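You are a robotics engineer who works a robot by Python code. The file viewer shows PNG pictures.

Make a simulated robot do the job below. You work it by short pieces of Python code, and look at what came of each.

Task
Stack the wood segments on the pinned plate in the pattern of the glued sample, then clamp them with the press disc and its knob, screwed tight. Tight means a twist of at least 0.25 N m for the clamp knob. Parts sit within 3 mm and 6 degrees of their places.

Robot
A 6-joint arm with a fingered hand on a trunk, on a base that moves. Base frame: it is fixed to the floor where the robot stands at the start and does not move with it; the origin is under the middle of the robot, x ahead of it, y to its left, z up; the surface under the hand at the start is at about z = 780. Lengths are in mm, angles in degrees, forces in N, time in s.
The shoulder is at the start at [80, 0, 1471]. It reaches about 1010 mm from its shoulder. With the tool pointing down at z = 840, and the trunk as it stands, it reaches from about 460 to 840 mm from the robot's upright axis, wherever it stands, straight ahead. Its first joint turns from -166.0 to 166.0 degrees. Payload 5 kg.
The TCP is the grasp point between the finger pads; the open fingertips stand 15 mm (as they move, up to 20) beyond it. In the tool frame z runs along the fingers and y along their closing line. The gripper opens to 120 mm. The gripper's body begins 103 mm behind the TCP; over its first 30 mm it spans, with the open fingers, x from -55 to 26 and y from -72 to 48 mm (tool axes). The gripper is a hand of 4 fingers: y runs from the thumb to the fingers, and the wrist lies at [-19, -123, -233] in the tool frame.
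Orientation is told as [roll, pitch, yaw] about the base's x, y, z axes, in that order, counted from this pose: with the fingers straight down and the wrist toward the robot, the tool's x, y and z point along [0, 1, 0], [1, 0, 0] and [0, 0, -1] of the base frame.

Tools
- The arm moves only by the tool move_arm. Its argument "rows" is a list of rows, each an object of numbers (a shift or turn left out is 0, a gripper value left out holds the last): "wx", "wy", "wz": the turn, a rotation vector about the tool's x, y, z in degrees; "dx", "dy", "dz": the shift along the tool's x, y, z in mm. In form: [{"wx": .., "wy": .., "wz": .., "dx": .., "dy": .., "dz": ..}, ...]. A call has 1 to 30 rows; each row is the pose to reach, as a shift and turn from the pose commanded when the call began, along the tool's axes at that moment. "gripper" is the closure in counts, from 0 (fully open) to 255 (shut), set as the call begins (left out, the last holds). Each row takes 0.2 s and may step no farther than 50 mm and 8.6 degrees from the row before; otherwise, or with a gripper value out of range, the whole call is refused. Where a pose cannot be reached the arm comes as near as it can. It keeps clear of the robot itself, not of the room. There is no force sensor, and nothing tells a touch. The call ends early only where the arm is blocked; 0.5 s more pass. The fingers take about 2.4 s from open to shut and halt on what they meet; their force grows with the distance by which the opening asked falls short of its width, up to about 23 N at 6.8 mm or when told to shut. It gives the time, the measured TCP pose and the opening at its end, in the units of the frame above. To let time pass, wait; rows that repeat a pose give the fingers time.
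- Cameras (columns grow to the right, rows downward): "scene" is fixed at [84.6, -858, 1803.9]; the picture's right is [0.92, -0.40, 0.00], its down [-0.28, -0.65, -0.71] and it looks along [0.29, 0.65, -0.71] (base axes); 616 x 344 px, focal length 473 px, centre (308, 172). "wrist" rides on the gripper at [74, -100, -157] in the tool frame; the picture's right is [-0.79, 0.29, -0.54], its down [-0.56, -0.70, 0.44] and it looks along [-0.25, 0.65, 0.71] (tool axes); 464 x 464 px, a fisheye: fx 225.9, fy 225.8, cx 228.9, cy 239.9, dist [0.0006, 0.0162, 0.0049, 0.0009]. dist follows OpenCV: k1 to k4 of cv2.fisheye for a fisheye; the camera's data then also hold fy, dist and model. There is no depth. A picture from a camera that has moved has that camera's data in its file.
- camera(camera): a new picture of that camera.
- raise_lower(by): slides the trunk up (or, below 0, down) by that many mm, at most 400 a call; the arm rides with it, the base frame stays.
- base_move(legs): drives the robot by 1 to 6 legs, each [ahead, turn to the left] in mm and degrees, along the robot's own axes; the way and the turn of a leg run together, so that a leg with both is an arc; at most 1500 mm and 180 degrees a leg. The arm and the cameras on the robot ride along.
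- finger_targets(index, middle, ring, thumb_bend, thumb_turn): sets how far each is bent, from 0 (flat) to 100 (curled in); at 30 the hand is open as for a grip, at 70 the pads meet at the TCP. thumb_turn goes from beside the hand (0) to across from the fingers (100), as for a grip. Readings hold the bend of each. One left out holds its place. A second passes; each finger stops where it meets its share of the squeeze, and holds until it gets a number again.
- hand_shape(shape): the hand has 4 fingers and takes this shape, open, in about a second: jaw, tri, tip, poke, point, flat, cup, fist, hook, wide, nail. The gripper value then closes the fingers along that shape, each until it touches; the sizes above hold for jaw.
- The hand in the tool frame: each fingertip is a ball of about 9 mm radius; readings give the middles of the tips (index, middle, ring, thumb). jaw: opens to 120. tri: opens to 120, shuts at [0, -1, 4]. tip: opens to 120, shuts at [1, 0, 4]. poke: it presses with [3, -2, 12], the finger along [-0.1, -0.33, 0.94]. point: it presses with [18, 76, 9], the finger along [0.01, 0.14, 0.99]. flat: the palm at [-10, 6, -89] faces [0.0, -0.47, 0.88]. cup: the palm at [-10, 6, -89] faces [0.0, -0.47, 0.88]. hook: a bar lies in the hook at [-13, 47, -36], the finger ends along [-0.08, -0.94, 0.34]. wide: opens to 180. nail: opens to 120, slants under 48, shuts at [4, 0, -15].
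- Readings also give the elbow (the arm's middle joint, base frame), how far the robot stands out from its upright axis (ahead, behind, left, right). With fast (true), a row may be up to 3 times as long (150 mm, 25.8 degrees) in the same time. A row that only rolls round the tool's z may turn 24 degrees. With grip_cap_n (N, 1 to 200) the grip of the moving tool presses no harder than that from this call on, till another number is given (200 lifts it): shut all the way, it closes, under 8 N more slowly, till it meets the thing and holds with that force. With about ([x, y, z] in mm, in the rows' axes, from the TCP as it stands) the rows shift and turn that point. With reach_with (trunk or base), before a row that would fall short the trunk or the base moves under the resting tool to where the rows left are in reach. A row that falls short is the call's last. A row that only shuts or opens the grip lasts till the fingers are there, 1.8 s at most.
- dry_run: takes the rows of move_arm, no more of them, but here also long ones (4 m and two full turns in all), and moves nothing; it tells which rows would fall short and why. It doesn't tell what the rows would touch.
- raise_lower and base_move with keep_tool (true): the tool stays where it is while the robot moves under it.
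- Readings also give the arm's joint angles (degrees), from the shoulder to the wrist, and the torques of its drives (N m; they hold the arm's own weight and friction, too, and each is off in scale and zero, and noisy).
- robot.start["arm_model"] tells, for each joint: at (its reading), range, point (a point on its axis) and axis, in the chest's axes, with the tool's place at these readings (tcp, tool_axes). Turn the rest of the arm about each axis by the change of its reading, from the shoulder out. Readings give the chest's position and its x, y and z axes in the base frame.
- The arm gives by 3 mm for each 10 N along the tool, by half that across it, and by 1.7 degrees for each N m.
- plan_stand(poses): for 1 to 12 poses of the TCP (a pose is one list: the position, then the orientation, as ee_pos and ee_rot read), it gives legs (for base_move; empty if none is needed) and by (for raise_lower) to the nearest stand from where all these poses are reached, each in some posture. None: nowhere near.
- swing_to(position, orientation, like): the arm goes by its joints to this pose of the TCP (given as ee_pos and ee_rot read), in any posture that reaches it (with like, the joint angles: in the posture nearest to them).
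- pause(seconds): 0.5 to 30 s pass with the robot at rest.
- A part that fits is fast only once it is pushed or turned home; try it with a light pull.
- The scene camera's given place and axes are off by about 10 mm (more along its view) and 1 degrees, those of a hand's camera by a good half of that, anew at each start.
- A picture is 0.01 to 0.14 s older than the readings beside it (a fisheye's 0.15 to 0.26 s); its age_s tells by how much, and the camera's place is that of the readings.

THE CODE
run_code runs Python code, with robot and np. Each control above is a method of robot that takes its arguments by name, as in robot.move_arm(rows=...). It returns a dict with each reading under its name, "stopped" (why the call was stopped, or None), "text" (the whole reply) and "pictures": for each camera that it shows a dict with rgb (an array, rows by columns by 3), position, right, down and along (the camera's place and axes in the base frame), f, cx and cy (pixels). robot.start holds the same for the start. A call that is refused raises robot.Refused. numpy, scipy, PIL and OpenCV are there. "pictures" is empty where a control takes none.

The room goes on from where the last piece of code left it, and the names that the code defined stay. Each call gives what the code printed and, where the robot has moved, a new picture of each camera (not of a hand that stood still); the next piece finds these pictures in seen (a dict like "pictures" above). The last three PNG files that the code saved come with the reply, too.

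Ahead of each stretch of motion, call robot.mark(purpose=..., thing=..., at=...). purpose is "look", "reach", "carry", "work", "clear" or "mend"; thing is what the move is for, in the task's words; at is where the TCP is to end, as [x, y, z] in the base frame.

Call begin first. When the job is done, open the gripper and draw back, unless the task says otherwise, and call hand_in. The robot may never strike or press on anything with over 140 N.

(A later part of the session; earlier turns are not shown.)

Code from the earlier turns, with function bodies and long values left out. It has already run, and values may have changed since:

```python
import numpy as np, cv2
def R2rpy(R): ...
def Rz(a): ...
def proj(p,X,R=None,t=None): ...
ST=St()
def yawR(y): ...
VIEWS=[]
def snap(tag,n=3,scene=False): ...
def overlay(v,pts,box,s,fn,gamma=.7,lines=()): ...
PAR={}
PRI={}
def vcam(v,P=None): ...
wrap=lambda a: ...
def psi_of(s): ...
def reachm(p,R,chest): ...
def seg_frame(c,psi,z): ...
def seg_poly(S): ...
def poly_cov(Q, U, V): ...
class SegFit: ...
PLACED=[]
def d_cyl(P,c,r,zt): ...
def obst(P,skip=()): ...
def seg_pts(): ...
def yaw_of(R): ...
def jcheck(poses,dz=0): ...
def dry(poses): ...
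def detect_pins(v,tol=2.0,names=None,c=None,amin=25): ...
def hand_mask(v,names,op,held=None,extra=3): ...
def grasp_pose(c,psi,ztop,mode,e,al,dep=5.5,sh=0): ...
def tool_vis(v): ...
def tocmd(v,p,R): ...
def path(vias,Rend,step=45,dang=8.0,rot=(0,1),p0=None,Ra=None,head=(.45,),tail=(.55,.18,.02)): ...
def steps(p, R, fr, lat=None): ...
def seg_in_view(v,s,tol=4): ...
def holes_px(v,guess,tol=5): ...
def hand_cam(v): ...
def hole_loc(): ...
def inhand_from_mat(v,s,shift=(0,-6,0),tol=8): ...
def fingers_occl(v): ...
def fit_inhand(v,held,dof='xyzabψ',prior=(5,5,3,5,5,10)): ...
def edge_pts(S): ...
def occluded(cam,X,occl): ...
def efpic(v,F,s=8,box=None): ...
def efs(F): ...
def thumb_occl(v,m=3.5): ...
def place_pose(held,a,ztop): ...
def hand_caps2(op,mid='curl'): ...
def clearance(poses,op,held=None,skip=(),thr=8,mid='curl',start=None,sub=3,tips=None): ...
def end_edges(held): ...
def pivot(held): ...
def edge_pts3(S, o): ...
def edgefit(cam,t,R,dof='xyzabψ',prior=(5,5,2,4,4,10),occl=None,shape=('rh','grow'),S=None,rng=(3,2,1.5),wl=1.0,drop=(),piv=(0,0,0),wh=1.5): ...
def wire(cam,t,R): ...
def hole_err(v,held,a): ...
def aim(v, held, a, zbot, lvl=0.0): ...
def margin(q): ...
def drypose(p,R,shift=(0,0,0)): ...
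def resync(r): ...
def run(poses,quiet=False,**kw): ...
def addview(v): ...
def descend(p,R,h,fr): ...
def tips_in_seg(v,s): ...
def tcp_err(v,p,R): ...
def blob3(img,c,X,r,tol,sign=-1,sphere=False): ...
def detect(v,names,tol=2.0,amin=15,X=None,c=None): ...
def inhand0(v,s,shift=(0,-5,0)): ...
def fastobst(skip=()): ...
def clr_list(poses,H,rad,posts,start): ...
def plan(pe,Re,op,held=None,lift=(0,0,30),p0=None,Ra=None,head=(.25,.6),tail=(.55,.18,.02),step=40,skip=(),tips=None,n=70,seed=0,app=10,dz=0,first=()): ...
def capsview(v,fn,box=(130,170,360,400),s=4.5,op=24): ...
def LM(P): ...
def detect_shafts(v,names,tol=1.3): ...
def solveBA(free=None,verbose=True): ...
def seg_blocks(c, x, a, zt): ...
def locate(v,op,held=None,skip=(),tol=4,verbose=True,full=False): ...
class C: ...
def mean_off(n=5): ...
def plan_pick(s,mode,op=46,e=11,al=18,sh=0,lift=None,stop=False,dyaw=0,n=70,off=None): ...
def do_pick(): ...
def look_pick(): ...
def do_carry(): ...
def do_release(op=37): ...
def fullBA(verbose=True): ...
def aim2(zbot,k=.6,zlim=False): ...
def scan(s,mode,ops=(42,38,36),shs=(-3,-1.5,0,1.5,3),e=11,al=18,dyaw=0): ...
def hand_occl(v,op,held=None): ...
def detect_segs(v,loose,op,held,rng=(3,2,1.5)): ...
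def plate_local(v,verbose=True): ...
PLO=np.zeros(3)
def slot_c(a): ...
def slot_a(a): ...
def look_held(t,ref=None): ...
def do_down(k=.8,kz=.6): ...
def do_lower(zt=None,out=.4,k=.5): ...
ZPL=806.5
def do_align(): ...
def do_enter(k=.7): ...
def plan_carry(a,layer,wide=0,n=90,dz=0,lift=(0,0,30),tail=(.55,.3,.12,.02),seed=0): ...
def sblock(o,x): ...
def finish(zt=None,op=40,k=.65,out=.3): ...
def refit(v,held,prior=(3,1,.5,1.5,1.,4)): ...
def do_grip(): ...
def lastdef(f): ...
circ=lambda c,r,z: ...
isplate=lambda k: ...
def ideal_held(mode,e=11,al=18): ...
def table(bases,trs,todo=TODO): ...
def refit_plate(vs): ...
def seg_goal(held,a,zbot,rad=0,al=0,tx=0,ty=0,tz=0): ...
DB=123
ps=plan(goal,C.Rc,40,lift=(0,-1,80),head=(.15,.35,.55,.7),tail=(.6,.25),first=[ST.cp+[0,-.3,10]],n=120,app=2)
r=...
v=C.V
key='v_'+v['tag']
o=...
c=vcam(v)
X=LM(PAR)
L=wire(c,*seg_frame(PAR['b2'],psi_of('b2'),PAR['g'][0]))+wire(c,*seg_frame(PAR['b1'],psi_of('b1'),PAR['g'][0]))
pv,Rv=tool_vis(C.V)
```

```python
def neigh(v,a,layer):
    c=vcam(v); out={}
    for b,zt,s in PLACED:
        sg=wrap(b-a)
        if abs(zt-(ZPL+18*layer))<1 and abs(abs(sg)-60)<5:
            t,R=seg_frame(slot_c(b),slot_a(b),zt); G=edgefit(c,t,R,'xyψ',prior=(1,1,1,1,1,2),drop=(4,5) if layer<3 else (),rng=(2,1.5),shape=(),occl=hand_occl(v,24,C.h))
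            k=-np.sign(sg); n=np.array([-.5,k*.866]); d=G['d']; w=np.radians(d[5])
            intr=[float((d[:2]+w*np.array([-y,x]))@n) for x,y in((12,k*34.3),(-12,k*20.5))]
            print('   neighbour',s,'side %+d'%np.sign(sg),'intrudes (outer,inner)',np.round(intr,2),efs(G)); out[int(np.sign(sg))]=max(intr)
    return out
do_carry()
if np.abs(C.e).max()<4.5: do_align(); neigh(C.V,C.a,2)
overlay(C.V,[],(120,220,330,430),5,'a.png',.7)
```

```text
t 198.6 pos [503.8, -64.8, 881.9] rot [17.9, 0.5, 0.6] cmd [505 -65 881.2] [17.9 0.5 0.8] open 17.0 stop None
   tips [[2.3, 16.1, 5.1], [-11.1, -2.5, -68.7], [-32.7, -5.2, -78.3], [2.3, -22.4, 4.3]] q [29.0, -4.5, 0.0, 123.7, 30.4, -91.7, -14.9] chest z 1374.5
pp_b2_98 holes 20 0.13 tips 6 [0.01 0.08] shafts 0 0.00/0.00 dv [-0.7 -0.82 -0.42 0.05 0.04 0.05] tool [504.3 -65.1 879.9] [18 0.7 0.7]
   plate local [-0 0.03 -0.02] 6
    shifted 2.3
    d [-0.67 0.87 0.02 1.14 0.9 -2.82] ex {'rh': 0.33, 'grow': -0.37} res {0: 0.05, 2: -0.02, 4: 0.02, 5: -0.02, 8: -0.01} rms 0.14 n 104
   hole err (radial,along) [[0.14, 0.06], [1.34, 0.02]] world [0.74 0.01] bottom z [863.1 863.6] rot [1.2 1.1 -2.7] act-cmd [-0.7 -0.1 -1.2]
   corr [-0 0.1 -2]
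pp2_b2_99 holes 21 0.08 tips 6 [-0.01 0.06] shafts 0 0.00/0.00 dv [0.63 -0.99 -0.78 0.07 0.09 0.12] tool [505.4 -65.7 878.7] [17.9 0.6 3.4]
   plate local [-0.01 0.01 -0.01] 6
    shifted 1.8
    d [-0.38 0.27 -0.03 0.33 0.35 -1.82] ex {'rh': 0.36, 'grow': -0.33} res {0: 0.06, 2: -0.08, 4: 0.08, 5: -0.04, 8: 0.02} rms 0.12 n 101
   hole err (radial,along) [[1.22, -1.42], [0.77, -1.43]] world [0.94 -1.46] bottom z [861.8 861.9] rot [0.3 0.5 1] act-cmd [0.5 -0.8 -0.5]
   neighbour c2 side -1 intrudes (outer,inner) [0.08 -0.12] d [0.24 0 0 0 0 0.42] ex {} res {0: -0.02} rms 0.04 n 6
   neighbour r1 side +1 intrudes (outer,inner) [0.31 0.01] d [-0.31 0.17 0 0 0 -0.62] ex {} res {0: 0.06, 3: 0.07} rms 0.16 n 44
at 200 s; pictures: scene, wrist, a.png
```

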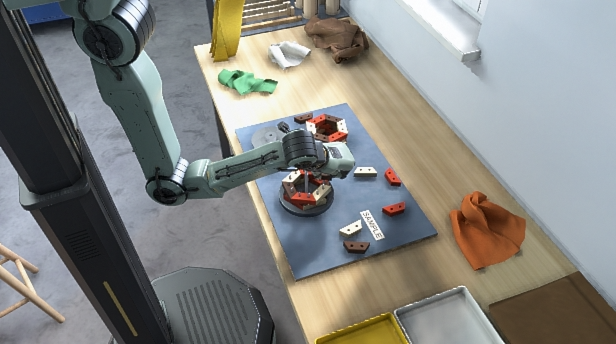

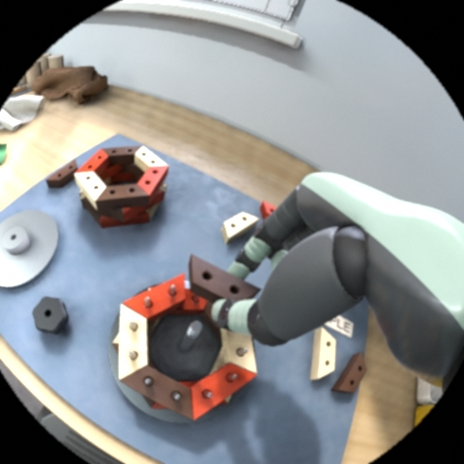

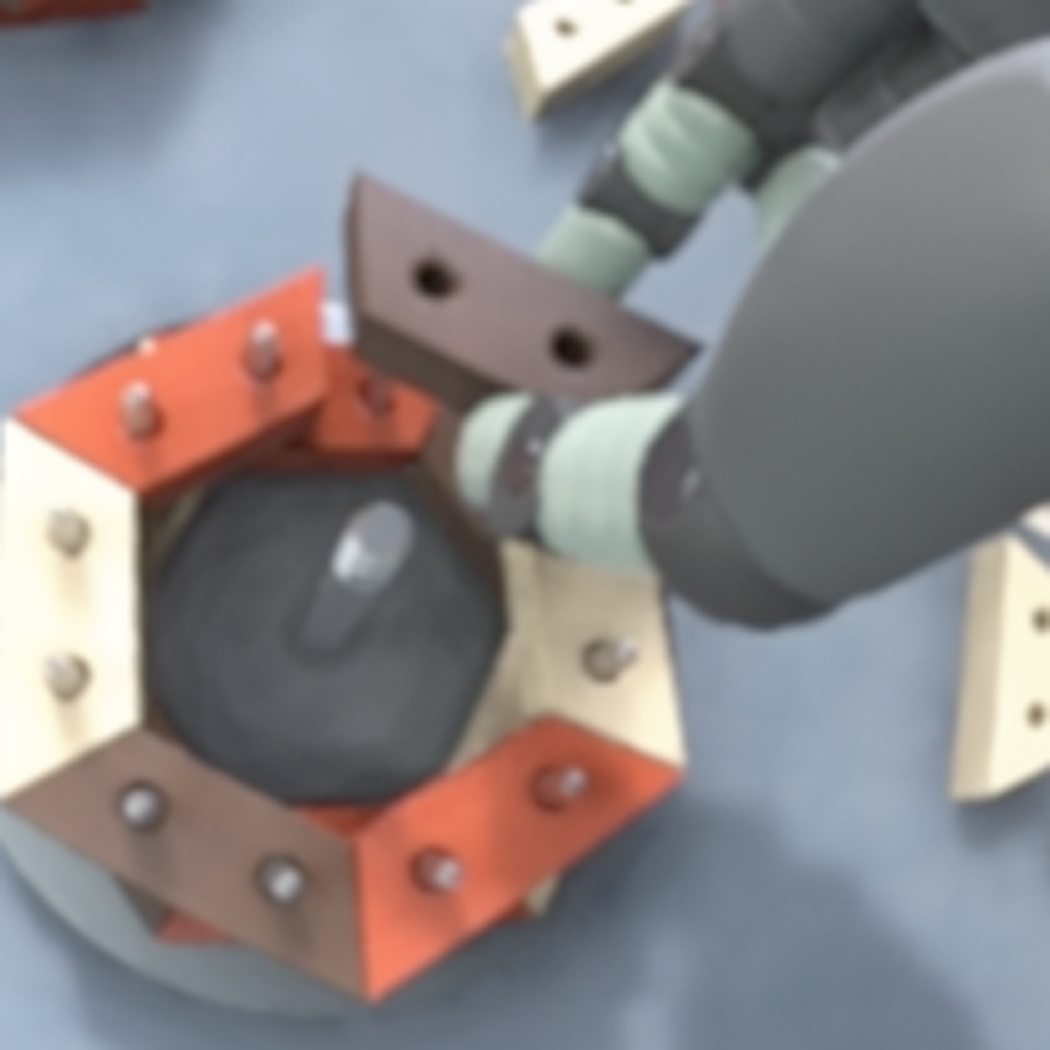

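```python
do_enter(.75)
```

```text
corr [-0.9 1.3 -13.8]
in_b2_100 holes 20 0.14 tips 6 [-0.12 0.07] shafts 0 0.00/0.00 dv [-0.04 -1.02 0.93 -0.01 0.04 0.07] tool [504.7 -64.3 865.7] [18 0.7 2.4]
   plate local [0.05 -0.11 -0.23] 6
    d [-0.02 0.03 -0.01 0.17 0.6 0.28] ex {'rh': 0.36, 'grow': -0.2} res {0: 0.04, 2: 0.01, 4: 0.05, 5: 0.04, 8: -0.04} rms 0.12 n 97
   hole err (radial,along) [[0.24, 0.33], [0.02, 0.32]] world [0.14 0.32] bottom z [848.8 849] rot [0.6 1.3 0.5] act-cmd [0.6 -0.7 0.4]
at 201 s; pictures: scene, wrist, b.png
```

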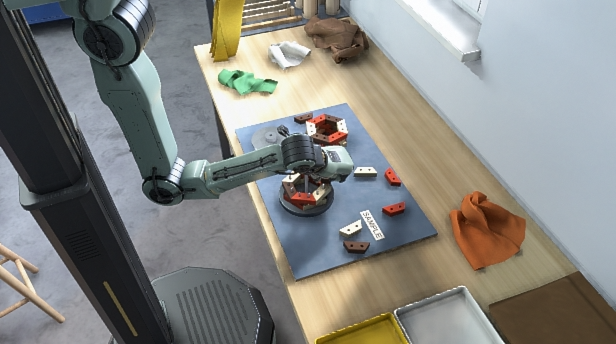

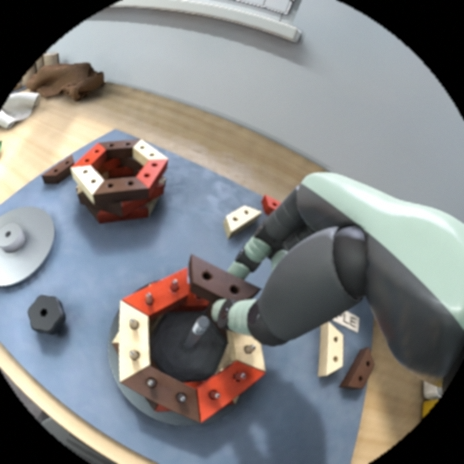

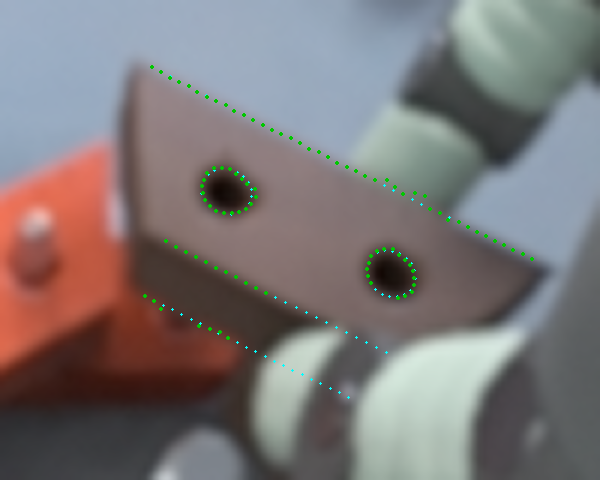

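```python
def do_gap(zb,rad=.9,al=0,op=40):
    e=C.e.mean(0); d=Rz(C.a)@np.array([rad-e[0],al-e[1],0]); L=C.zb-zb; pc=ST.cp+d-[0,0,L]
    n=max(1,int(np.ceil((L-5)/4))); fr=[1.5]+[(L-3.5)/n]*n+[1.9,.1]
    run(steps(pc,ST.cR,fr,lat=1),quiet=True)
    C.V=snap('dn_%s_%d'%(C.s,len(VIEWS))); locate(C.V,24,C.h); h2,F=refit(C.V,C.h,prior=(3,1,2,4,2,4)); e,z=hole_err(C.V,h2,C.a)
    ok=np.abs(F['d'][:3]).max()<1.6 and np.abs(F['d'][3:5]).max()<3 and z<zb+2.5
    if ok: do_release(op)
    else: print('NOT released'); efpic(C.V,F,8).save('c.png')
    return ok
do_gap(833.5,1.0,-.1)
```

```text
dn_b2_101 holes 20 0.11 tips 5 [-0.1 0.13] shafts 0 0.00/0.00 dv [-0.51 -0.57 -0.52 0.04 0.02 0.04] tool [504.9 -64.7 849.1] [18 0.7 2.3]
    shifted -1.9
    d [1.11 -0.1 1.11 0.61 1.73 0.74] ex {'rh': 1.06, 'grow': -0.05} res {0: 0.08, 2: -0.15, 4: -0.11, 5: 0.14, 8: 0.01} rms 0.15 n 92
   hole err (radial,along) [[-0.66, 0.02], [-1.18, 0.01]] world [-0.92 0.05] bottom z [833.3 833.9] rot [1.2 2.9 1.2] act-cmd [-0 -0.6 -0.8]
t 204.2 pos [505.2, -64.3, 849.0] rot [17.9, 0.6, 2.3] cmd [504.9 -64.1 849.9] [17.8 0.5 2.5] open 41.7 stop None
   tips [[-0.9, 29.2, 5.1], [-11.2, -4.7, -57.3], [-33.1, -9.2, -66.0], [0.3, -29.7, 2.8]] q [29.3, -5.4, 0.0, 119.2, 31.3, -87.8, -19.2] chest z 1374.5
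rel_b2_102 holes 19 0.11 tips 6 [-0.01 0.19] shafts 1 0.13/0.13 dv [-0.71 -0.51 -0.4 0.01 -0.01 0.01] tool [504.5 -64.8 849.2] [18 0.6 2.3]
at 204 s; pictures: scene, wrist, c.png
```

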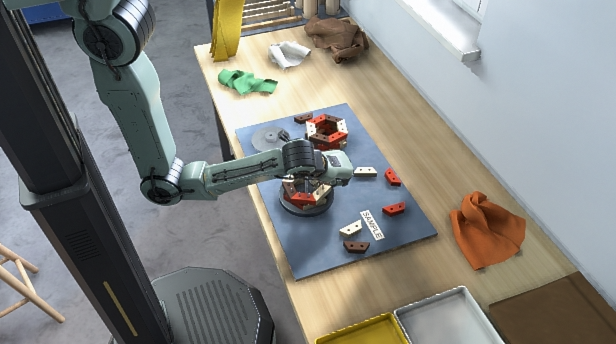

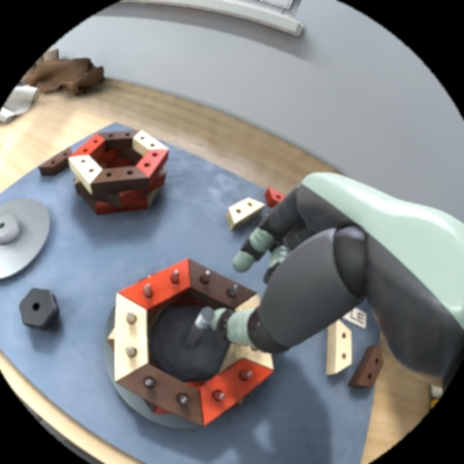

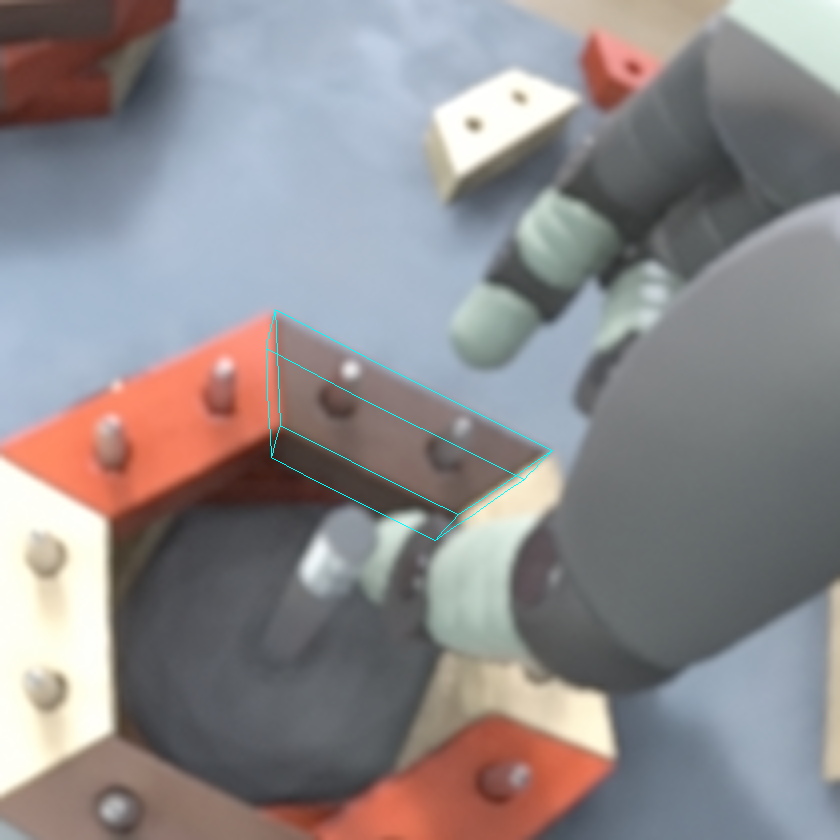

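```python
PLO[:]=0; refit_plate(VIEWS[-22:])
ch=np.array(ST.r['chest position']); print(ch)
for al in (14,18,22):
    pk=grasp_pose(PAR['b6'],psi_of('b6'),PAR['g'][0],'T',11,al)
    for b in (-70,-60,-50,-40):
        m,q=reachm(*pk,np.array([b,.2,ch[2]])); m2,q2=reachm(pk[0]+[0,0,40],pk[1],np.array([b,.2,ch[2]])); print(al,b,round(m,1),np.round(q),round(m2,1))
scan('b6','T',ops=(44,40),shs=(-1.5,0,1.5),e=11)
```

```text
cost 96.9 872
pl [454.55 -48.49 12.86 856.97 808.24 901.07] +- [0.07 0.1 0.07 0.02 0.02 0.02]
[22 -0.4 1374.5]
14 -70 16.3 [40 49 29 34 -99 -98] 8.1
14 -60 13.6 [40 46 35 34 -101 -97] 6.3
14 -50 11.4 [41 43 40 34 -104 -96] 4.6
14 -40 9.5 [41 41 44 34 -105 -96] 3.1
18 -70 -99 [39 59 7 32 -91 -102] 10.2
18 -60 9.9 [40 57 12 32 -94 -102] 7.6
18 -50 14.4 [41 50 26 33 -101 -98] 5.4
18 -40 11.3 [41 46 33 33 -104 -96] 3.5
22 -70 -99 [39 50 27 32 -104 -94] -99
22 -60 -99 [40 48 30 32 -104 -94] 13.2
22 -50 -99 [40 50 26 32 -103 -96] 8.1
22 -40 -99 [41 57 9 31 -96 -101] 5.2
b6 44 -1.5:b6=8.8 c5=7.5 | 0:b6=8.5 c5=6.4 | 1.5:b6=7.1 c5=5.3
b6 40 -1.5:b6=6.8 c5=8.4 | 0:b6=6.5 c5=7.4 | 1.5:b6=5.0 c5=6.3
at 204 s; pictures: none, as the robot has not moved
```

```python
scan('b6','T',ops=(42,),shs=(-1.5,-.7,0),e=10.5,al=15)
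C.s,C.mode,C.op='b6','T',42
C.p,C.R=grasp_pose(PAR['b6'],psi_of('b6'),PAR['g'][0],'T',10.5,15,sh=-.7); d,Q=mean_off(5); print(d.round(2)); C.pc,C.Rc=C.p+d,C.R@Q
DB=-82
goal=C.pc+[0,0,32]-np.array([DB,0,0]); print(goal,R2rpy(C.R))
Rb=yawR(yaw_of(ST.cR)); side=-1.5*Rb[:,0]
ps=plan(goal,C.Rc,42,lift=side*2+[2,0,40],head=(.15,.35,.55,.7),tail=(.6,.25),first=[ST.cp+side*.5+[1,0,8]],n=150,app=6)
print([p.round(0).tolist() for p,R in ps]); print(clearance(ps,42,thr=25,start=(ST.cp,ST.cR),skip=('mat',))); print(dry(ps)[:200])
print(clearance([(goal+[k,0,0],C.R) for k in np.linspace(0,DB,12)],42,thr=40,skip=('mat',)))
```

```text
b6 42 -1.5:b6=7.8 c5=7.5 | -0.7:b6=8.2 c5=6.9 | 0:b6=7.5 c5=6.4
[-0.02 0.59 0.57]
[586.73 -275.35 839.61] [15 0 62.42]
   plan rows 12 clear [6 10 12 18 23 46 68 36 31 34 37 41] joints (np.float64(4.1), 8, np.float64(13.5), array([40, 45, 43, 35, -108, -93]))
[[506.0, -65.0, 856.0], [506.0, -65.0, 870.0], [507.0, -66.0, 887.0], [513.0, -85.0, 889.0], [522.0, -114.0, 888.0], [532.0, -142.0, 882.0], [543.0, -168.0, 870.0], [553.0, -193.0, 857.0], [564.0, -220.0, 847.0], [575.0, -247.0, 842.0], [583.0, -266.0, 840.0], [587.0, -275.0, 840.0]]
{'rod': (9.0, 'th', 0), 'pins': (11.2, 'th', 0), 'placed': (4.4, 'th', 0)}
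every row is in reach
fingertips at the last pose, as now bent (base frame): [[599.0, -249.0, 834.0], [606.0, -292.0, 891.0], [625.0, -306.0, 895.0], [572.0, -302.0, 836.0]]
{'b6': (20.3, 'th', 9), 'c5': (25.5, 'ix', 11)}
at 204 s; pictures: scene, wrist
```

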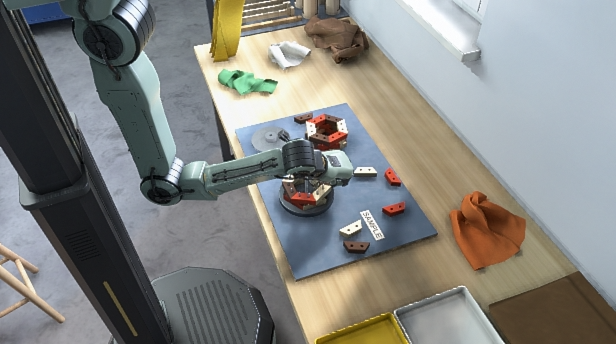

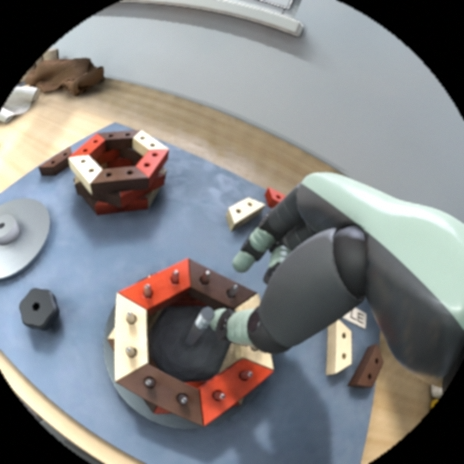

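```python
robot.mark(purpose='reach',thing='brown wood segment',at=[float(x) for x in C.p])
run(ps)
r=robot.base_move(legs=[[DB,0]]); resync(r)
C.V=snap('at_b6_%d'%len(VIEWS)); addview(C.V); PRI['v_'+C.V['tag']]=(np.zeros(6),np.array([4,4,1.5,.2,.2,.3])); locate(C.V,42,skip=('b6',),tol=6); print(seg_in_view(C.V,'b6'),tips_in_seg(C.V,'b6'),tcp_err(C.V,C.p,C.R))
c=vcam(C.V); overlay(C.V,[],(60,180,330,420),4,'a.png',.7,lines=wire(c,*seg_frame(PAR['b6'],psi_of('b6'),PAR['g'][0]))+wire(c,*seg_frame(PAR['c5'],psi_of('c5'),PAR['g'][0])))
```

```text
t 207.1 pos [588.2, -273.8, 839.3] rot [14.9, -0.3, 62.6] cmd [586.7 -275.4 839.6] [14.9 -0.2 62.5] open 41.7 stop None
   tips [[-0.9, 29.2, 5.1], [-11.3, -4.7, -56.8], [-33.1, -9.2, -66.0], [0.3, -29.7, 2.8]] q [40.3, 45.1, 0.0, 41.9, 34.8, -107.1, -93.3] chest z 1374.5
t 208.8 pos [506.1, -275.3, 838.2] rot [14.8, -0.2, 62.6] cmd [506.1 -275.3 838.2] [14.8 -0.2 62.6] open 41.7 stop None
   tips [[-0.9, 29.2, 5.1], [-11.3, -4.7, -56.8], [-33.1, -9.2, -66.0], [0.3, -29.7, 2.8]] q [40.3, 44.7, 0.0, 42.7, 34.8, -107.4, -93.1] chest z 1374.7
   base [-63.5, -0.6, 0.2]
at_b6_103 holes 4 0.18 tips 5 [0.05 -0.05] shafts 12 -0.03/0.15 dv [-1.31 -1.33 -0.26 0.06 0 0.12] tool [504.3 -275.3 838.6] [15 -0.3 62.6]
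{'b6b': array([-0.39, -0.1])} [[29.6, -10.8, 25.1], [-29.3, -10.5, 27.3]] tcp err (x,y,up) [0.7 0.3 31.6] rot [0.3 -0.2 0.2]
at 209 s; pictures: scene, wrist, a.png
```

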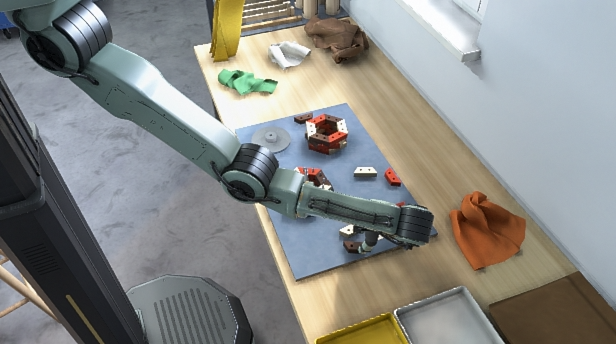

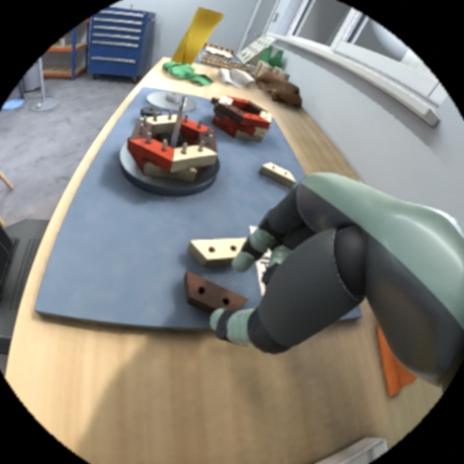

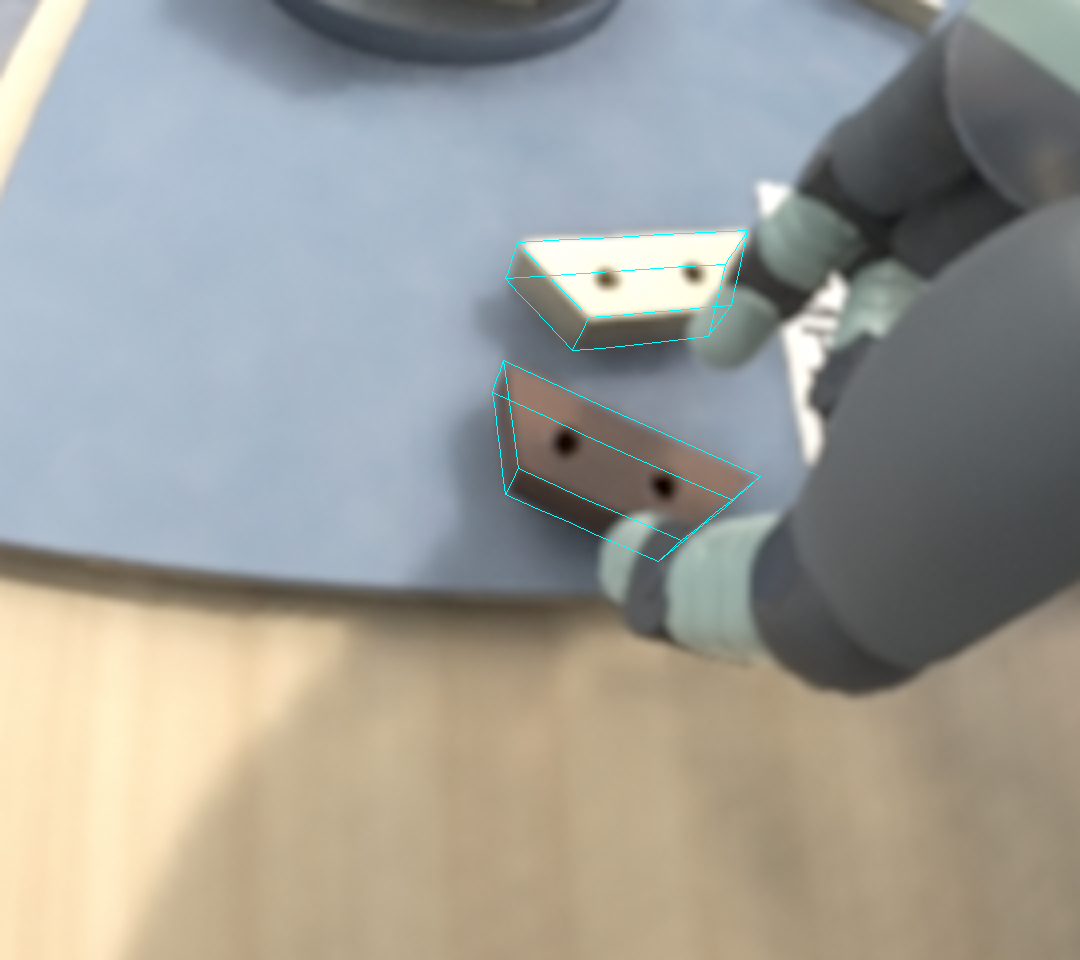

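```python
pc,Rc=tocmd(C.V,C.p,C.R); ps=steps(pc,Rc,[4,6,6,5.5,5,3.5,1.3,.2],lat=1); print(jcheck(ps),dry(ps)[:30])
run(ps); look_pick()
pv,Rv=tool_vis(C.V)
if np.abs(pv-C.p).max()<3.5:
    do_grip(); plan_carry(28,3,n=200,lift=(0,0,30))
    print([p.round(0).tolist() for p,R in C.ps]); print(clearance(C.ps,24,C.held,thr=20,start=(ST.cp,ST.cR),skip=('mat',),tips=C.V['tips']))
```

```text
(np.float64(8.7), 0, np.float64(1.8), array([40, 47, 32, 33, -101, -98])) every row is in reach
fingerti
t 210.5 pos [506.0, -275.0, 807.4] rot [14.9, 0.3, 62.6] cmd [506.6 -275.9 806.6] [14.8 0.1 62.4] open 41.7 stop None
   tips [[-0.9, 29.2, 5.1], [-11.3, -4.7, -56.8], [-33.1, -9.2, -66.0], [0.3, -29.7, 2.8]] q [40.2, 47.3, 0.0, 32.4, 33.3, -100.9, -97.4] chest z 1374.4
at_b6_104 holes 4 0.26 tips 2 [0.1 -0.19] shafts 8 -0.10/0.12 dv [0.56 -1.8 0.51 0.1 0.1 0.06] tool [505.7 -276.6 808.4] [15.1 0.2 62.6]
   {} [[29.1, -12.7, -5.4], [-29.8, -12.3, -2.7]] tcp err (x,y,up) [-1.1 -0.1 1.3] rot [-0.1 0.2 0.2]
t 212.0 pos [506.0, -275.3, 807.3] rot [14.8, 0.4, 62.6] cmd [506.6 -275.9 806.6] [14.8 0.1 62.4] open 25.1 stop None
   tips [[1.5, 18.6, 4.3], [-10.8, -4.4, -58.7], [-33.6, -7.0, -68.3], [0.3, -19.6, 3.7]] q [40.2, 47.2, 0.0, 32.5, 33.3, -100.9, -97.4] chest z 1374.4
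t 212.5 pos [506.0, -275.1, 807.3] rot [14.8, 0.3, 62.6] cmd [506.6 -275.9 806.6] [14.8 0.1 62.4] open 21.8 stop None
   tips [[0.7, 17.5, 4.7], [-10.9, -4.8, -63.7], [-32.8, -7.9, -73.1], [-0.1, -19.2, 2.7]] q [40.2, 47.2, 0.0, 32.5, 33.3, -100.9, -97.4] chest z 1374.4
grip_b6_105 holes 3 0.24 tips 2 [0.2 -0.15] shafts 8 -0.06/0.12 dv [-0.02 -1.43 -1.07 0.04 0.21 -0.01] tool [505.2 -276.4 806.7] [15.1 0.3 62.5]
   dz 1.71
   hole dist 25.51 turn 3.0 in hand [12.7 0.2 2.6] 
    planar d [-0.07 -0.3 0 0 0 -0.65] ex {'rh': -0.06, 'grow': 0.05} res {0: -0.06, 2: 0.21, 3: -0.05, 4: 0.01, 5: 0.01, 8: -0.1} rms 0.15 n 111 
    free d [-0.39 0.1 0.73 -0.38 -0.28 -0.19] ex {'rh': -0.09, 'grow': -0.03} res {0: -0.05, 2: 0.2, 3: 0.02, 4: 0.02, 5: 0.06, 8: -0.07} rms 0.13 n 111
   plan rows 12 clear [16 19 27 65 44 27 26 23 15 9 6 6] joints (np.float64(4.4), 3, np.float64(14.6), array([22, 11, 106, 36, -97, -31]))
   every row is in reach
   down [(872, {}), (860.5, {'placed': (4.2, 'ix', 0)})]
[[507.0, -276.0, 817.0], [507.0, -275.0, 841.0], [508.0, -249.0, 864.0], [510.0, -215.0, 879.0], [511.0, -181.0, 891.0], [512.0, -145.0, 900.0], [513.0, -109.0, 904.0], [510.0, -73.0, 899.0], [506.0, -53.0, 891.0], [503.0, -42.0, 886.0], [502.0, -38.0, 883.0], [502.0, -38.0, 883.0]]
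{'c5': (14.4, 'ix', 0), 'pins': (7.2, 'seg', 11), 'rod': (6.4, 'th', 11)}
at 213 s; pictures: scene, wrist, a.png
```

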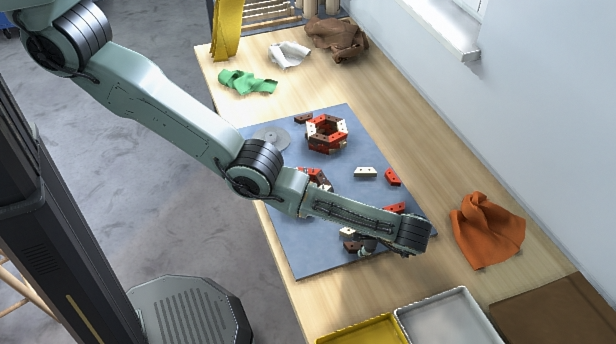

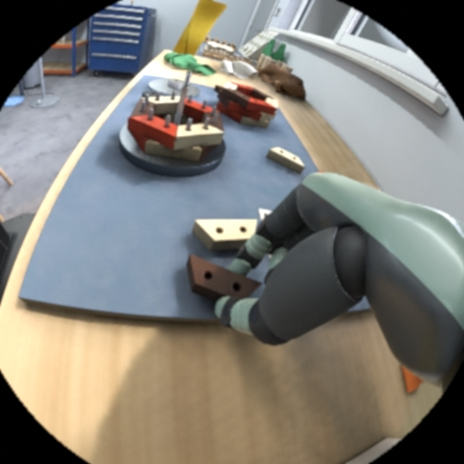

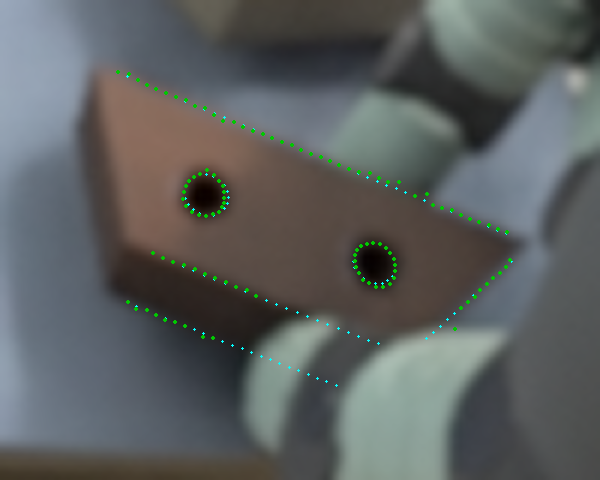

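```python
do_carry()
if np.abs(C.e).max()<4.5: do_align()
for op in (32,36,40): print(op,clearance([place_pose(C.h,C.a,862)],op,skip=('mat',),thr=9))
efpic(C.V,C.F,6).save('b.png')
```

```text
t 215.4 pos [501.9, -35.7, 885.1] rot [15.1, 0.2, 25.6] cmd [502.3 -37.6 883.1] [15 0.2 25.6] open 21.6 stop None
   tips [[0.7, 17.5, 4.7], [-11.6, -2.6, -68.8], [-33.6, -5.2, -77.2], [-0.1, -19.2, 2.7]] q [21.8, 11.1, 0.0, 106.3, 35.9, -97.5, -30.9] chest z 1374.4
pp_b6_106 holes 18 0.10 tips 5 [0.03 0.07] shafts 0 0.00/0.00 dv [-0.42 -1.01 -0.6 0.05 0.04 0.07] tool [501.5 -37.2 883.8] [15 0.2 25.6]
   plate local [-0.02 0.16 0.28] 5
    d [-0.15 -0.33 0.1 -2.12 0.5 -1.4] ex {'rh': 0.08, 'grow': -0.15} res {0: 0.09, 2: 0.18, 3: -0.28, 4: 0.05, 5: -0.01, 8: 0.2} rms 0.20 n 107
   hole err (radial,along) [[-0.24, -0.23], [0.5, -0.26]] world [0.23 -0.15] bottom z [866.9 865.9] rot [-2.2 0.4 -1.7] act-cmd [-0.8 0.5 0.7]
   corr [0.1 0.3 -4.7]
pp2_b6_107 holes 18 0.11 tips 5 [-0.2 0.06] shafts 1 -0.07/0.07 dv [0.18 -1.32 0.55 0.05 -0 -0.42] tool [501.8 -36.5 879.5] [15.1 0.2 26.8]
   plate local [0.13 -0.12 -0.11] 6
    d [-0.17 -0.35 0.07 -1.87 0.83 -1.27] ex {'rh': 0.03, 'grow': -0.1} res {0: 0.04, 2: 0.19, 3: -0.2, 4: 0.09, 5: 0.02, 8: 0.26} rms 0.20 n 113
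   hole err (radial,along) [[0.32, 0.89], [0.31, 0.88]] world [-0.13 0.93] bottom z [862.5 861.7] rot [-1.9 0.8 -0] act-cmd [-0.6 0.8 1.1]
32 {'rod': (3.7, 'th', 0), 'placed': (8.3, 'ix', 0)}
36 {'rod': (3.1, 'th', 0)}
40 {'rod': (2.5, 'th', 0)}
at 216 s; pictures: scene, wrist, b.png
```

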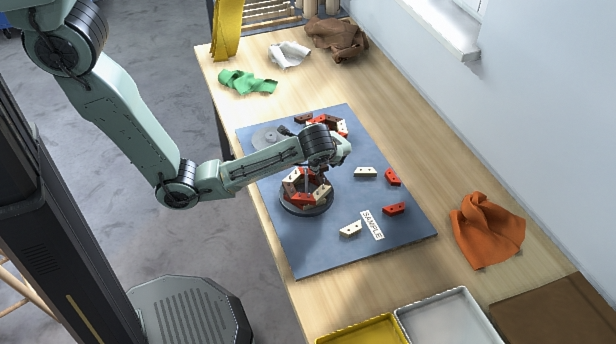

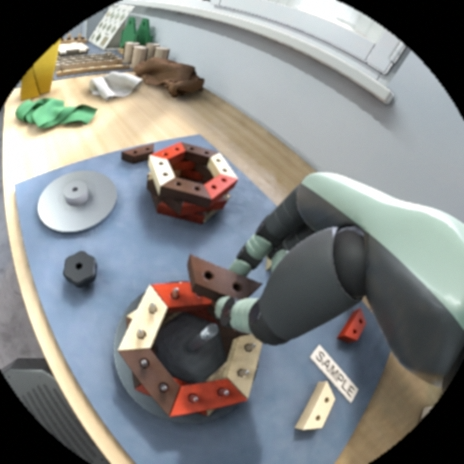

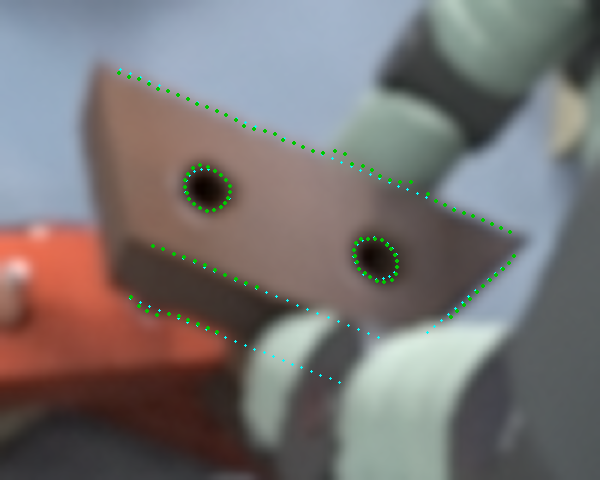

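```python
def do_set(zb=844.5,k=.7,bias=(0,0),op=36,rel=True):
    pc,Rc=aim2(zb,k); pc=pc+Rz(C.a)@np.r_[bias,0]; print('   corr',(pc-ST.cp).round(1)); L=ST.cp[2]-pc[2]
    fr=[.5,1.5,2.2]+[(L-6.3)/3]*3+[2,.1] if L>12 else [.5,1.5,2,1,.05]
    run(steps(pc,Rc,fr,lat=1),quiet=True)
    C.V=snap('dn_%s_%d'%(C.s,len(VIEWS))); locate(C.V,24,C.h); h2,F=refit(C.V,C.h,prior=(3,1,2,4,2,4)); e,z=hole_err(C.V,h2,C.a); C.h2=h2
    ok=np.abs(F['d'][:3]).max()<1.8 and np.abs(F['d'][3:5]).max()<3.5 and z<zb+3
    if ok and rel: do_release(op)
    else: print('NOT released',ok); efpic(C.V,F,8).save('c.png')
    return ok
do_set(844.5,.7,op=35)
```

```text
corr [0.2 -0.8 -17.6]
dn_b6_108 holes 17 0.12 tips 4 [-0.09 -0.04] shafts 0 0.00/0.00 dv [-0.71 1.66 -1.04 0.12 -0.05 0.05] tool [501.9 -37.4 862.5] [15.1 0.2 27.2]
    d [0.27 0.36 0.08 -0.23 -0.38 -0.71] ex {'rh': 0.01, 'grow': -0.23} res {0: 0.08, 2: -0.07, 4: 0.02, 5: 0.02, 8: 0.31} rms 0.18 n 102
   hole err (radial,along) [[0.33, 0.37], [0.48, 0.36]] world [0.19 0.51] bottom z [845.5 844.6] rot [-2.2 0.3 -0.3] act-cmd [-0.7 0.8 1.7]
t 219.7 pos [501.5, -37.1, 862.7] rot [15.0, 0.2, 27.1] cmd [502.6 -38.2 860.8] [15 0.2 27.3] open 36.1 stop None
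   tips [[0.0, 26.7, 5.2], [-11.8, -5.3, -56.3], [-33.1, -7.9, -66.1], [0.0, -26.6, 2.1]] q [21.8, 10.7, 0.0, 103.1, 36.2, -95.3, -34.1] chest z 1374.4
rel_b6_109 holes 18 0.12 tips 5 [-0.23 0.08] shafts 0 0.00/0.00 dv [-0.66 0.41 -0.64 0.04 0.04 0.08] tool [502.2 -36.5 862.2] [15.1 0.2 27.1]
at 220 s; pictures: scene, wrist, c.png
```

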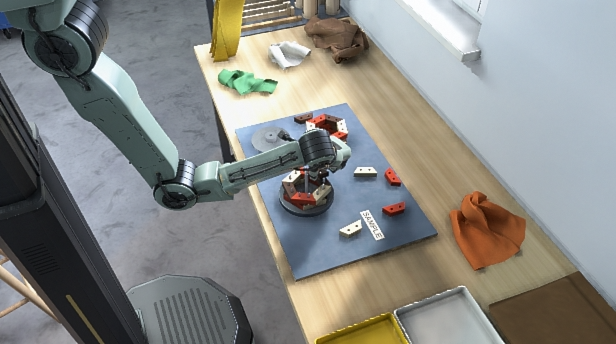

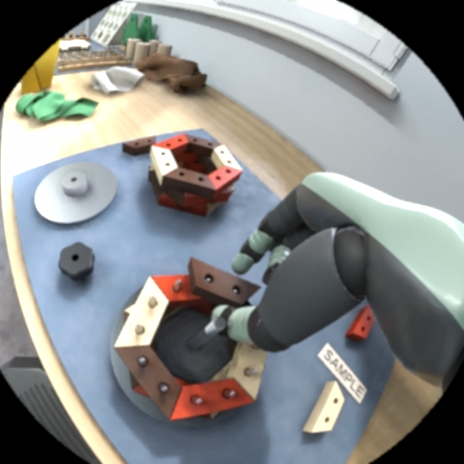

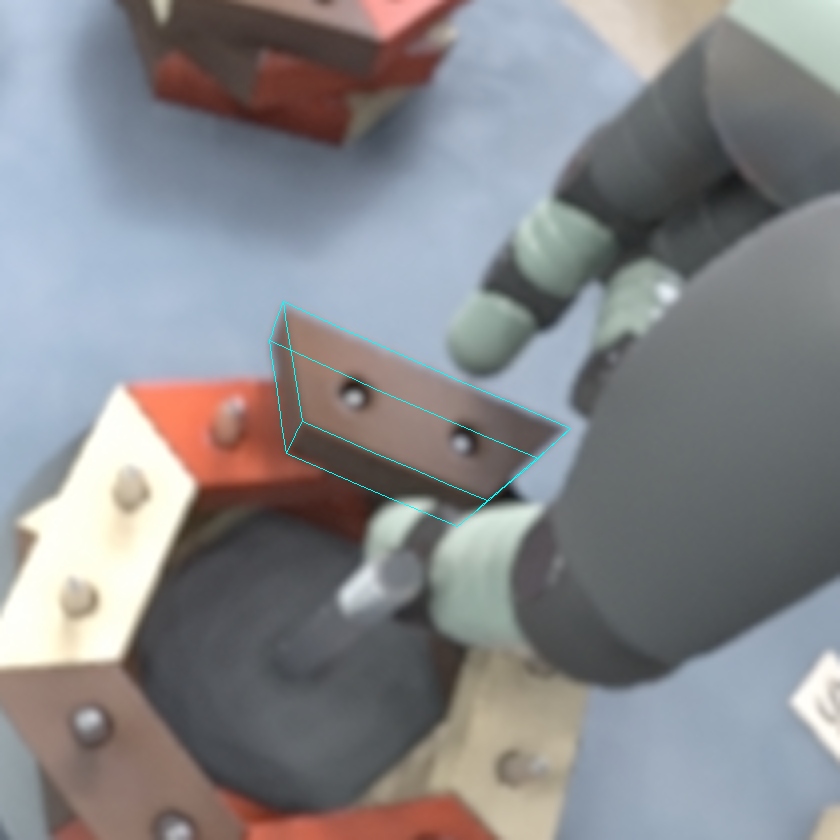

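```python
PLO[:]=0
def showplan(op,held=None,tips=None,thr=16):
    d=np.mean([tool_vis(v)[0]-v['cp'] for v in VIEWS[-2:]],0)
    print([p.round(0).tolist() for p,R in C.ps]); print(clearance([(p+d,R) for p,R in C.ps],op,held,thr=thr,start=(ST.cp+d,ST.cR),skip=('mat',),tips=tips))
scan('c1','T',ops=(44,),shs=(-1,0,1),e=10.5)
plan_pick('c1','T',op=44,e=10.5,al=18,sh=0,stop=False,off=mean_off(7),n=150,lift=yawR(yaw_of(ST.cR))[:,0]*-4+[1,0,30])
showplan(40)
```

```text
c1 44 -1: | 0:c1=8.5 | 1:c1=7.5
   plan rows 23 clear [4 5 11 18 17 17 17 15 14 14 17 22 28 35 35 32 31 32 31 26 23 19 16] joints (np.float64(10.8), 21, np.float64(9.9), array([-11, 33, 62, -40, -102, 125]))
   at grasp {'c1': (8.5, 'th', 2)} rows 30 (np.float64(10.8), 21, np.float64(9.9), array([-11, 33, 58, -40, -99, 128])) every row is in reach
[[504.0, -40.0, 866.0], [504.0, -41.0, 880.0], [516.0, -44.0, 891.0], [524.0, -46.0, 890.0], [530.0, -46.0, 890.0], [537.0, -47.0, 890.0], [543.0, -47.0, 890.0], [549.0, -47.0, 889.0], [556.0, -47.0, 886.0], [561.0, -47.0, 883.0], [567.0, -46.0, 880.0], [572.0, -46.0, 877.0], [577.0, -46.0, 873.0], [583.0, -45.0, 869.0], [588.0, -45.0, 865.0], [593.0, -44.0, 861.0], [598.0, -44.0, 857.0], [603.0, -43.0, 853.0], [608.0, -43.0, 849.0], [613.0, -42.0, 846.0], [619.0, -42.0, 842.0], [627.0, -40.0, 837.0], [636.0, -38.0, 830.0], [636.0, -38.0, 824.0], [636.0, -38.0, 818.0], [636.0, -38.0, 813.0], [636.0, -38.0, 809.0], [636.0, -38.0, 807.0], [636.0, -38.0, 806.0], [636.0, -38.0, 806.0]]
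{'rod': (2.4, 'th', 0), 'placed': (7.2, 'th', 0), 'c1': (7.3, 'ix', 26)}
at 220 s; pictures: scene, wrist
```

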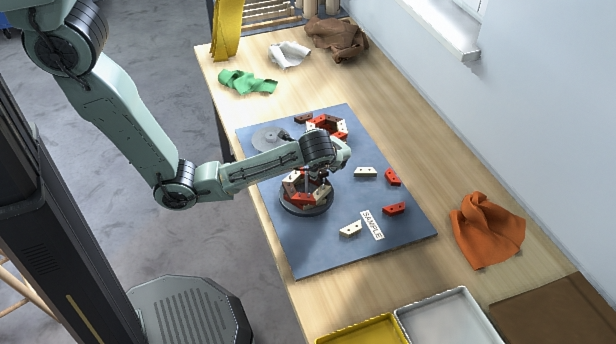

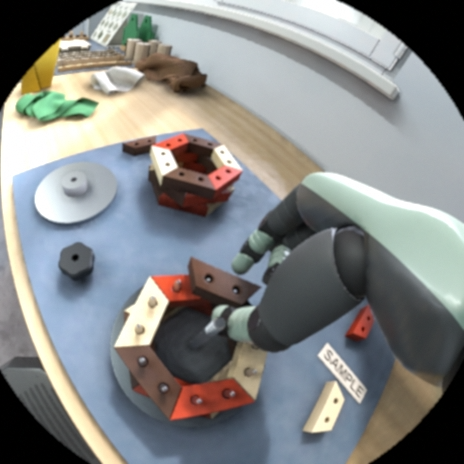

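```python
C.op=42; do_pick()
pv,Rv=tool_vis(C.V)
if np.abs(pv-C.p).max()<3.2:
    do_grip(); plan_carry(-32,3,n=200,lift=(0,0,30)); showplan(24,C.held,C.V['tips'],20)
```

```text
t 226.2 pos [635.7, -36.9, 808.5] rot [17.9, 0.1, -114.4] cmd [636.2 -38 805.8] [17.8 -0 -114.5] open 40.7 stop None
   tips [[0.0, 29.7, 5.1], [-12.1, -3.4, -56.0], [-33.1, -7.9, -66.1], [-0.1, -31.1, 4.2]] q [-10.7, 33.0, 0.0, 58.4, -39.8, -99.5, 127.4] chest z 1374.4
at_c1_110 holes 7 0.33 tips 0  shafts 0 0.00/0.00 dv [0.91 -0.35 -2.14 -0.24 -0.15 0.45] tool [635.3 -38.2 806.1] [18.2 -0 -114]
   {} [[31.0, -10.1, -7.3], [-29.8, -11.1, -6.5]] tcp err (x,y,up) [0.3 0.6 -0.9] rot [-0.1 -0.2 0.6]
t 228.1 pos [636.4, -35.7, 807.9] rot [17.9, 0.2, -114.4] cmd [636.2 -38 805.8] [17.8 -0 -114.5] open 16.9 stop None
   tips [[2.3, 15.9, 4.8], [-10.6, -4.2, -62.6], [-32.9, -8.6, -71.6], [-0.1, -22.2, 4.2]] q [-10.7, 33.1, 0.0, 58.3, -39.8, -99.4, 127.4] chest z 1374.4
grip_c1_111 holes 5 0.34 tips 0  shafts 0 0.00/0.00 dv [0.44 0.28 -2.02 -0.04 -0.02 0.42] tool [635.6 -38 806.3] [18 0.1 -114]
   dz -0.23
   hole dist 24.40 turn 0.1 in hand [12.8 -3.6 1.7] 
    planar d [-0.19 -1.06 0 0 0 -1.96] ex {'rh': 0.09, 'grow': 0.19} res {0: -0.18, 2: 0.28, 4: 0.02, 5: -0.02, 8: 0.69} rms 0.31 n 103 
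    free d [0.21 -0.09 -0.02 -0.68 -3.51 -0.26] ex {'rh': 0.05, 'grow': -0.03} res {0: -0.18, 2: 0.61, 4: 0.06, 5: -0.02, 8: 0.03} rms 0.22 n 100
   plan rows 15 clear [22 21 23 36 39 37 35 24 19 19 14 10 7 5 4] joints (np.float64(15.0), 0, np.float64(10.8), array([18, -2, 121, 7, -79, 19]))
   every row is in reach
   down [(872, {}), (860.5, {'placed': (2.7, 'th', 0)})]
[[636.0, -38.0, 814.0], [636.0, -38.0, 825.0], [634.0, -39.0, 842.0], [621.0, -45.0, 853.0], [605.0, -51.0, 861.0], [590.0, -58.0, 868.0], [574.0, -65.0, 875.0], [559.0, -72.0, 883.0], [544.0, -79.0, 889.0], [527.0, -84.0, 893.0], [509.0, -86.0, 891.0], [500.0, -87.0, 886.0], [495.0, -87.0, 883.0], [493.0, -87.0, 881.0], [492.0, -87.0, 881.0]]
{'placed': (4.6, 'seg', 14), 'rod': (10.1, 'th', 14), 'pins': (6.6, 'seg', 14)}
at 228 s; pictures: scene, wrist, a.png
```

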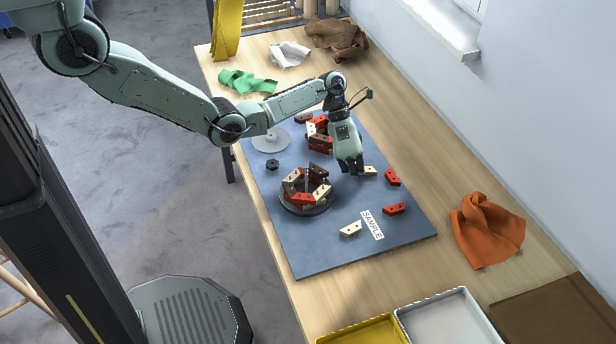

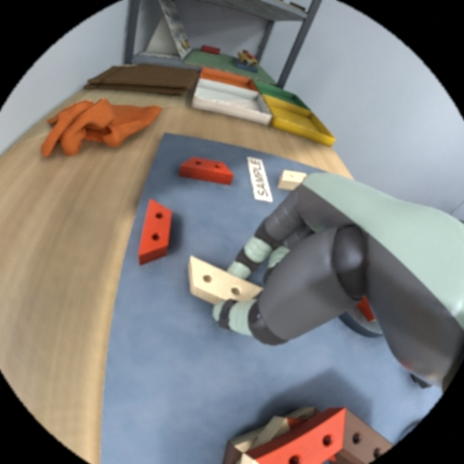

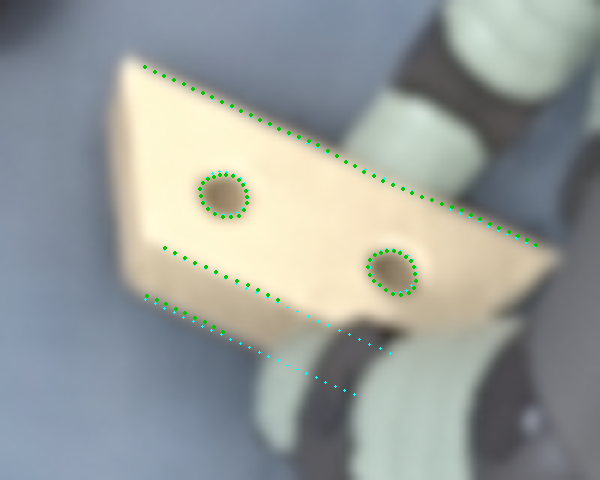

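```python
def raise_end(h=2.,n=6):
    N=len(C.ps); C.ps=[(p+[0,0,h*np.clip((i-(N-n-1))/3,0,1)],R) for i,(p,R) in enumerate(C.ps)]
def do_align3(bias,zb=863.5):
    pc,Rc=aim2(zb); pc=pc+Rz(C.a)@np.r_[bias,0]; print('   corr',(pc-ST.cp).round(1)); run(steps(pc,Rc,[2,1.5,.1],lat=2),quiet=True); look_held('pp2')
raise_end(2); do_carry()
if np.abs(C.e).max()<4.5: do_align3((.45,-.65)); neigh(C.V,C.a,3)
efpic(C.V,C.F,8).save('b.png')
```

```text
t 231.4 pos [491.8, -85.1, 883.4] rot [17.8, 0.2, -29.9] cmd [492.3 -86.8 882.6] [17.8 0.1 -29.8] open 18.3 stop None
   tips [[2.3, 15.9, 4.8], [-11.5, -2.4, -70.2], [-33.4, -5.5, -78.1], [0.9, -21.8, 4.6]] q [17.8, -2.3, 0.0, 121.9, 6.5, -79.8, 19.4] chest z 1374.4
pp_c1_112 holes 13 0.14 tips 5 [0.1 -0.28] shafts 0 0.00/0.00 dv [0.56 0.78 0.79 0.13 0.17 -0.05] tool [492.1 -85.7 884.7] [17.8 0.3 -29.9]
   plate local [-0.17 0.11 0.05] 5
    d [1.02 0.49 -0.03 0.19 0.13 1.08] ex {'rh': -0.03, 'grow': 0.08} res {0: -0.08, 2: 0.21, 4: -0.2, 5: 0.28, 8: -0.17} rms 0.19 n 102
   hole err (radial,along) [[1.28, 1.5], [0.88, 1.5]] world [1.71 0.7] bottom z [869.1 869.1] rot [0 0.3 0.9] act-cmd [-0.2 1.2 2.2]
   corr [-1.9 -1.4 -5.6]
pp2_c1_113 holes 11 0.14 tips 3 [0.01 -0.21] shafts 0 0.00/0.00 dv [0.29 0.35 1.04 0.1 0.15 0.15] tool [490.2 -87.6 879.3] [17.8 0.4 -30.6]
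    d [0.76 0.58 -0.02 0.1 -0.1 0.15] ex {'rh': -0.08, 'grow': 0.16} res {0: -0.08, 2: 0.23, 4: -0.12, 5: 0.14, 8: -0.07} rms 0.14 n 102
   hole err (radial,along) [[0.23, -0.96], [0.55, -0.96]] world [-0.18 -1.02] bottom z [863.6 863.6] rot [-0.1 0.1 -0.7] act-cmd [-0.2 0.7 2.2]
   neighbour b6 side +1 intrudes (outer,inner) [-0.37 0.03] d [-0.57 0.3 0 0 0 0.82] ex {} res {0: 0.2, 4: -0.29, 5: -0.52} rms 0.24 n 80
at 232 s; pictures: scene, wrist, b.png
```

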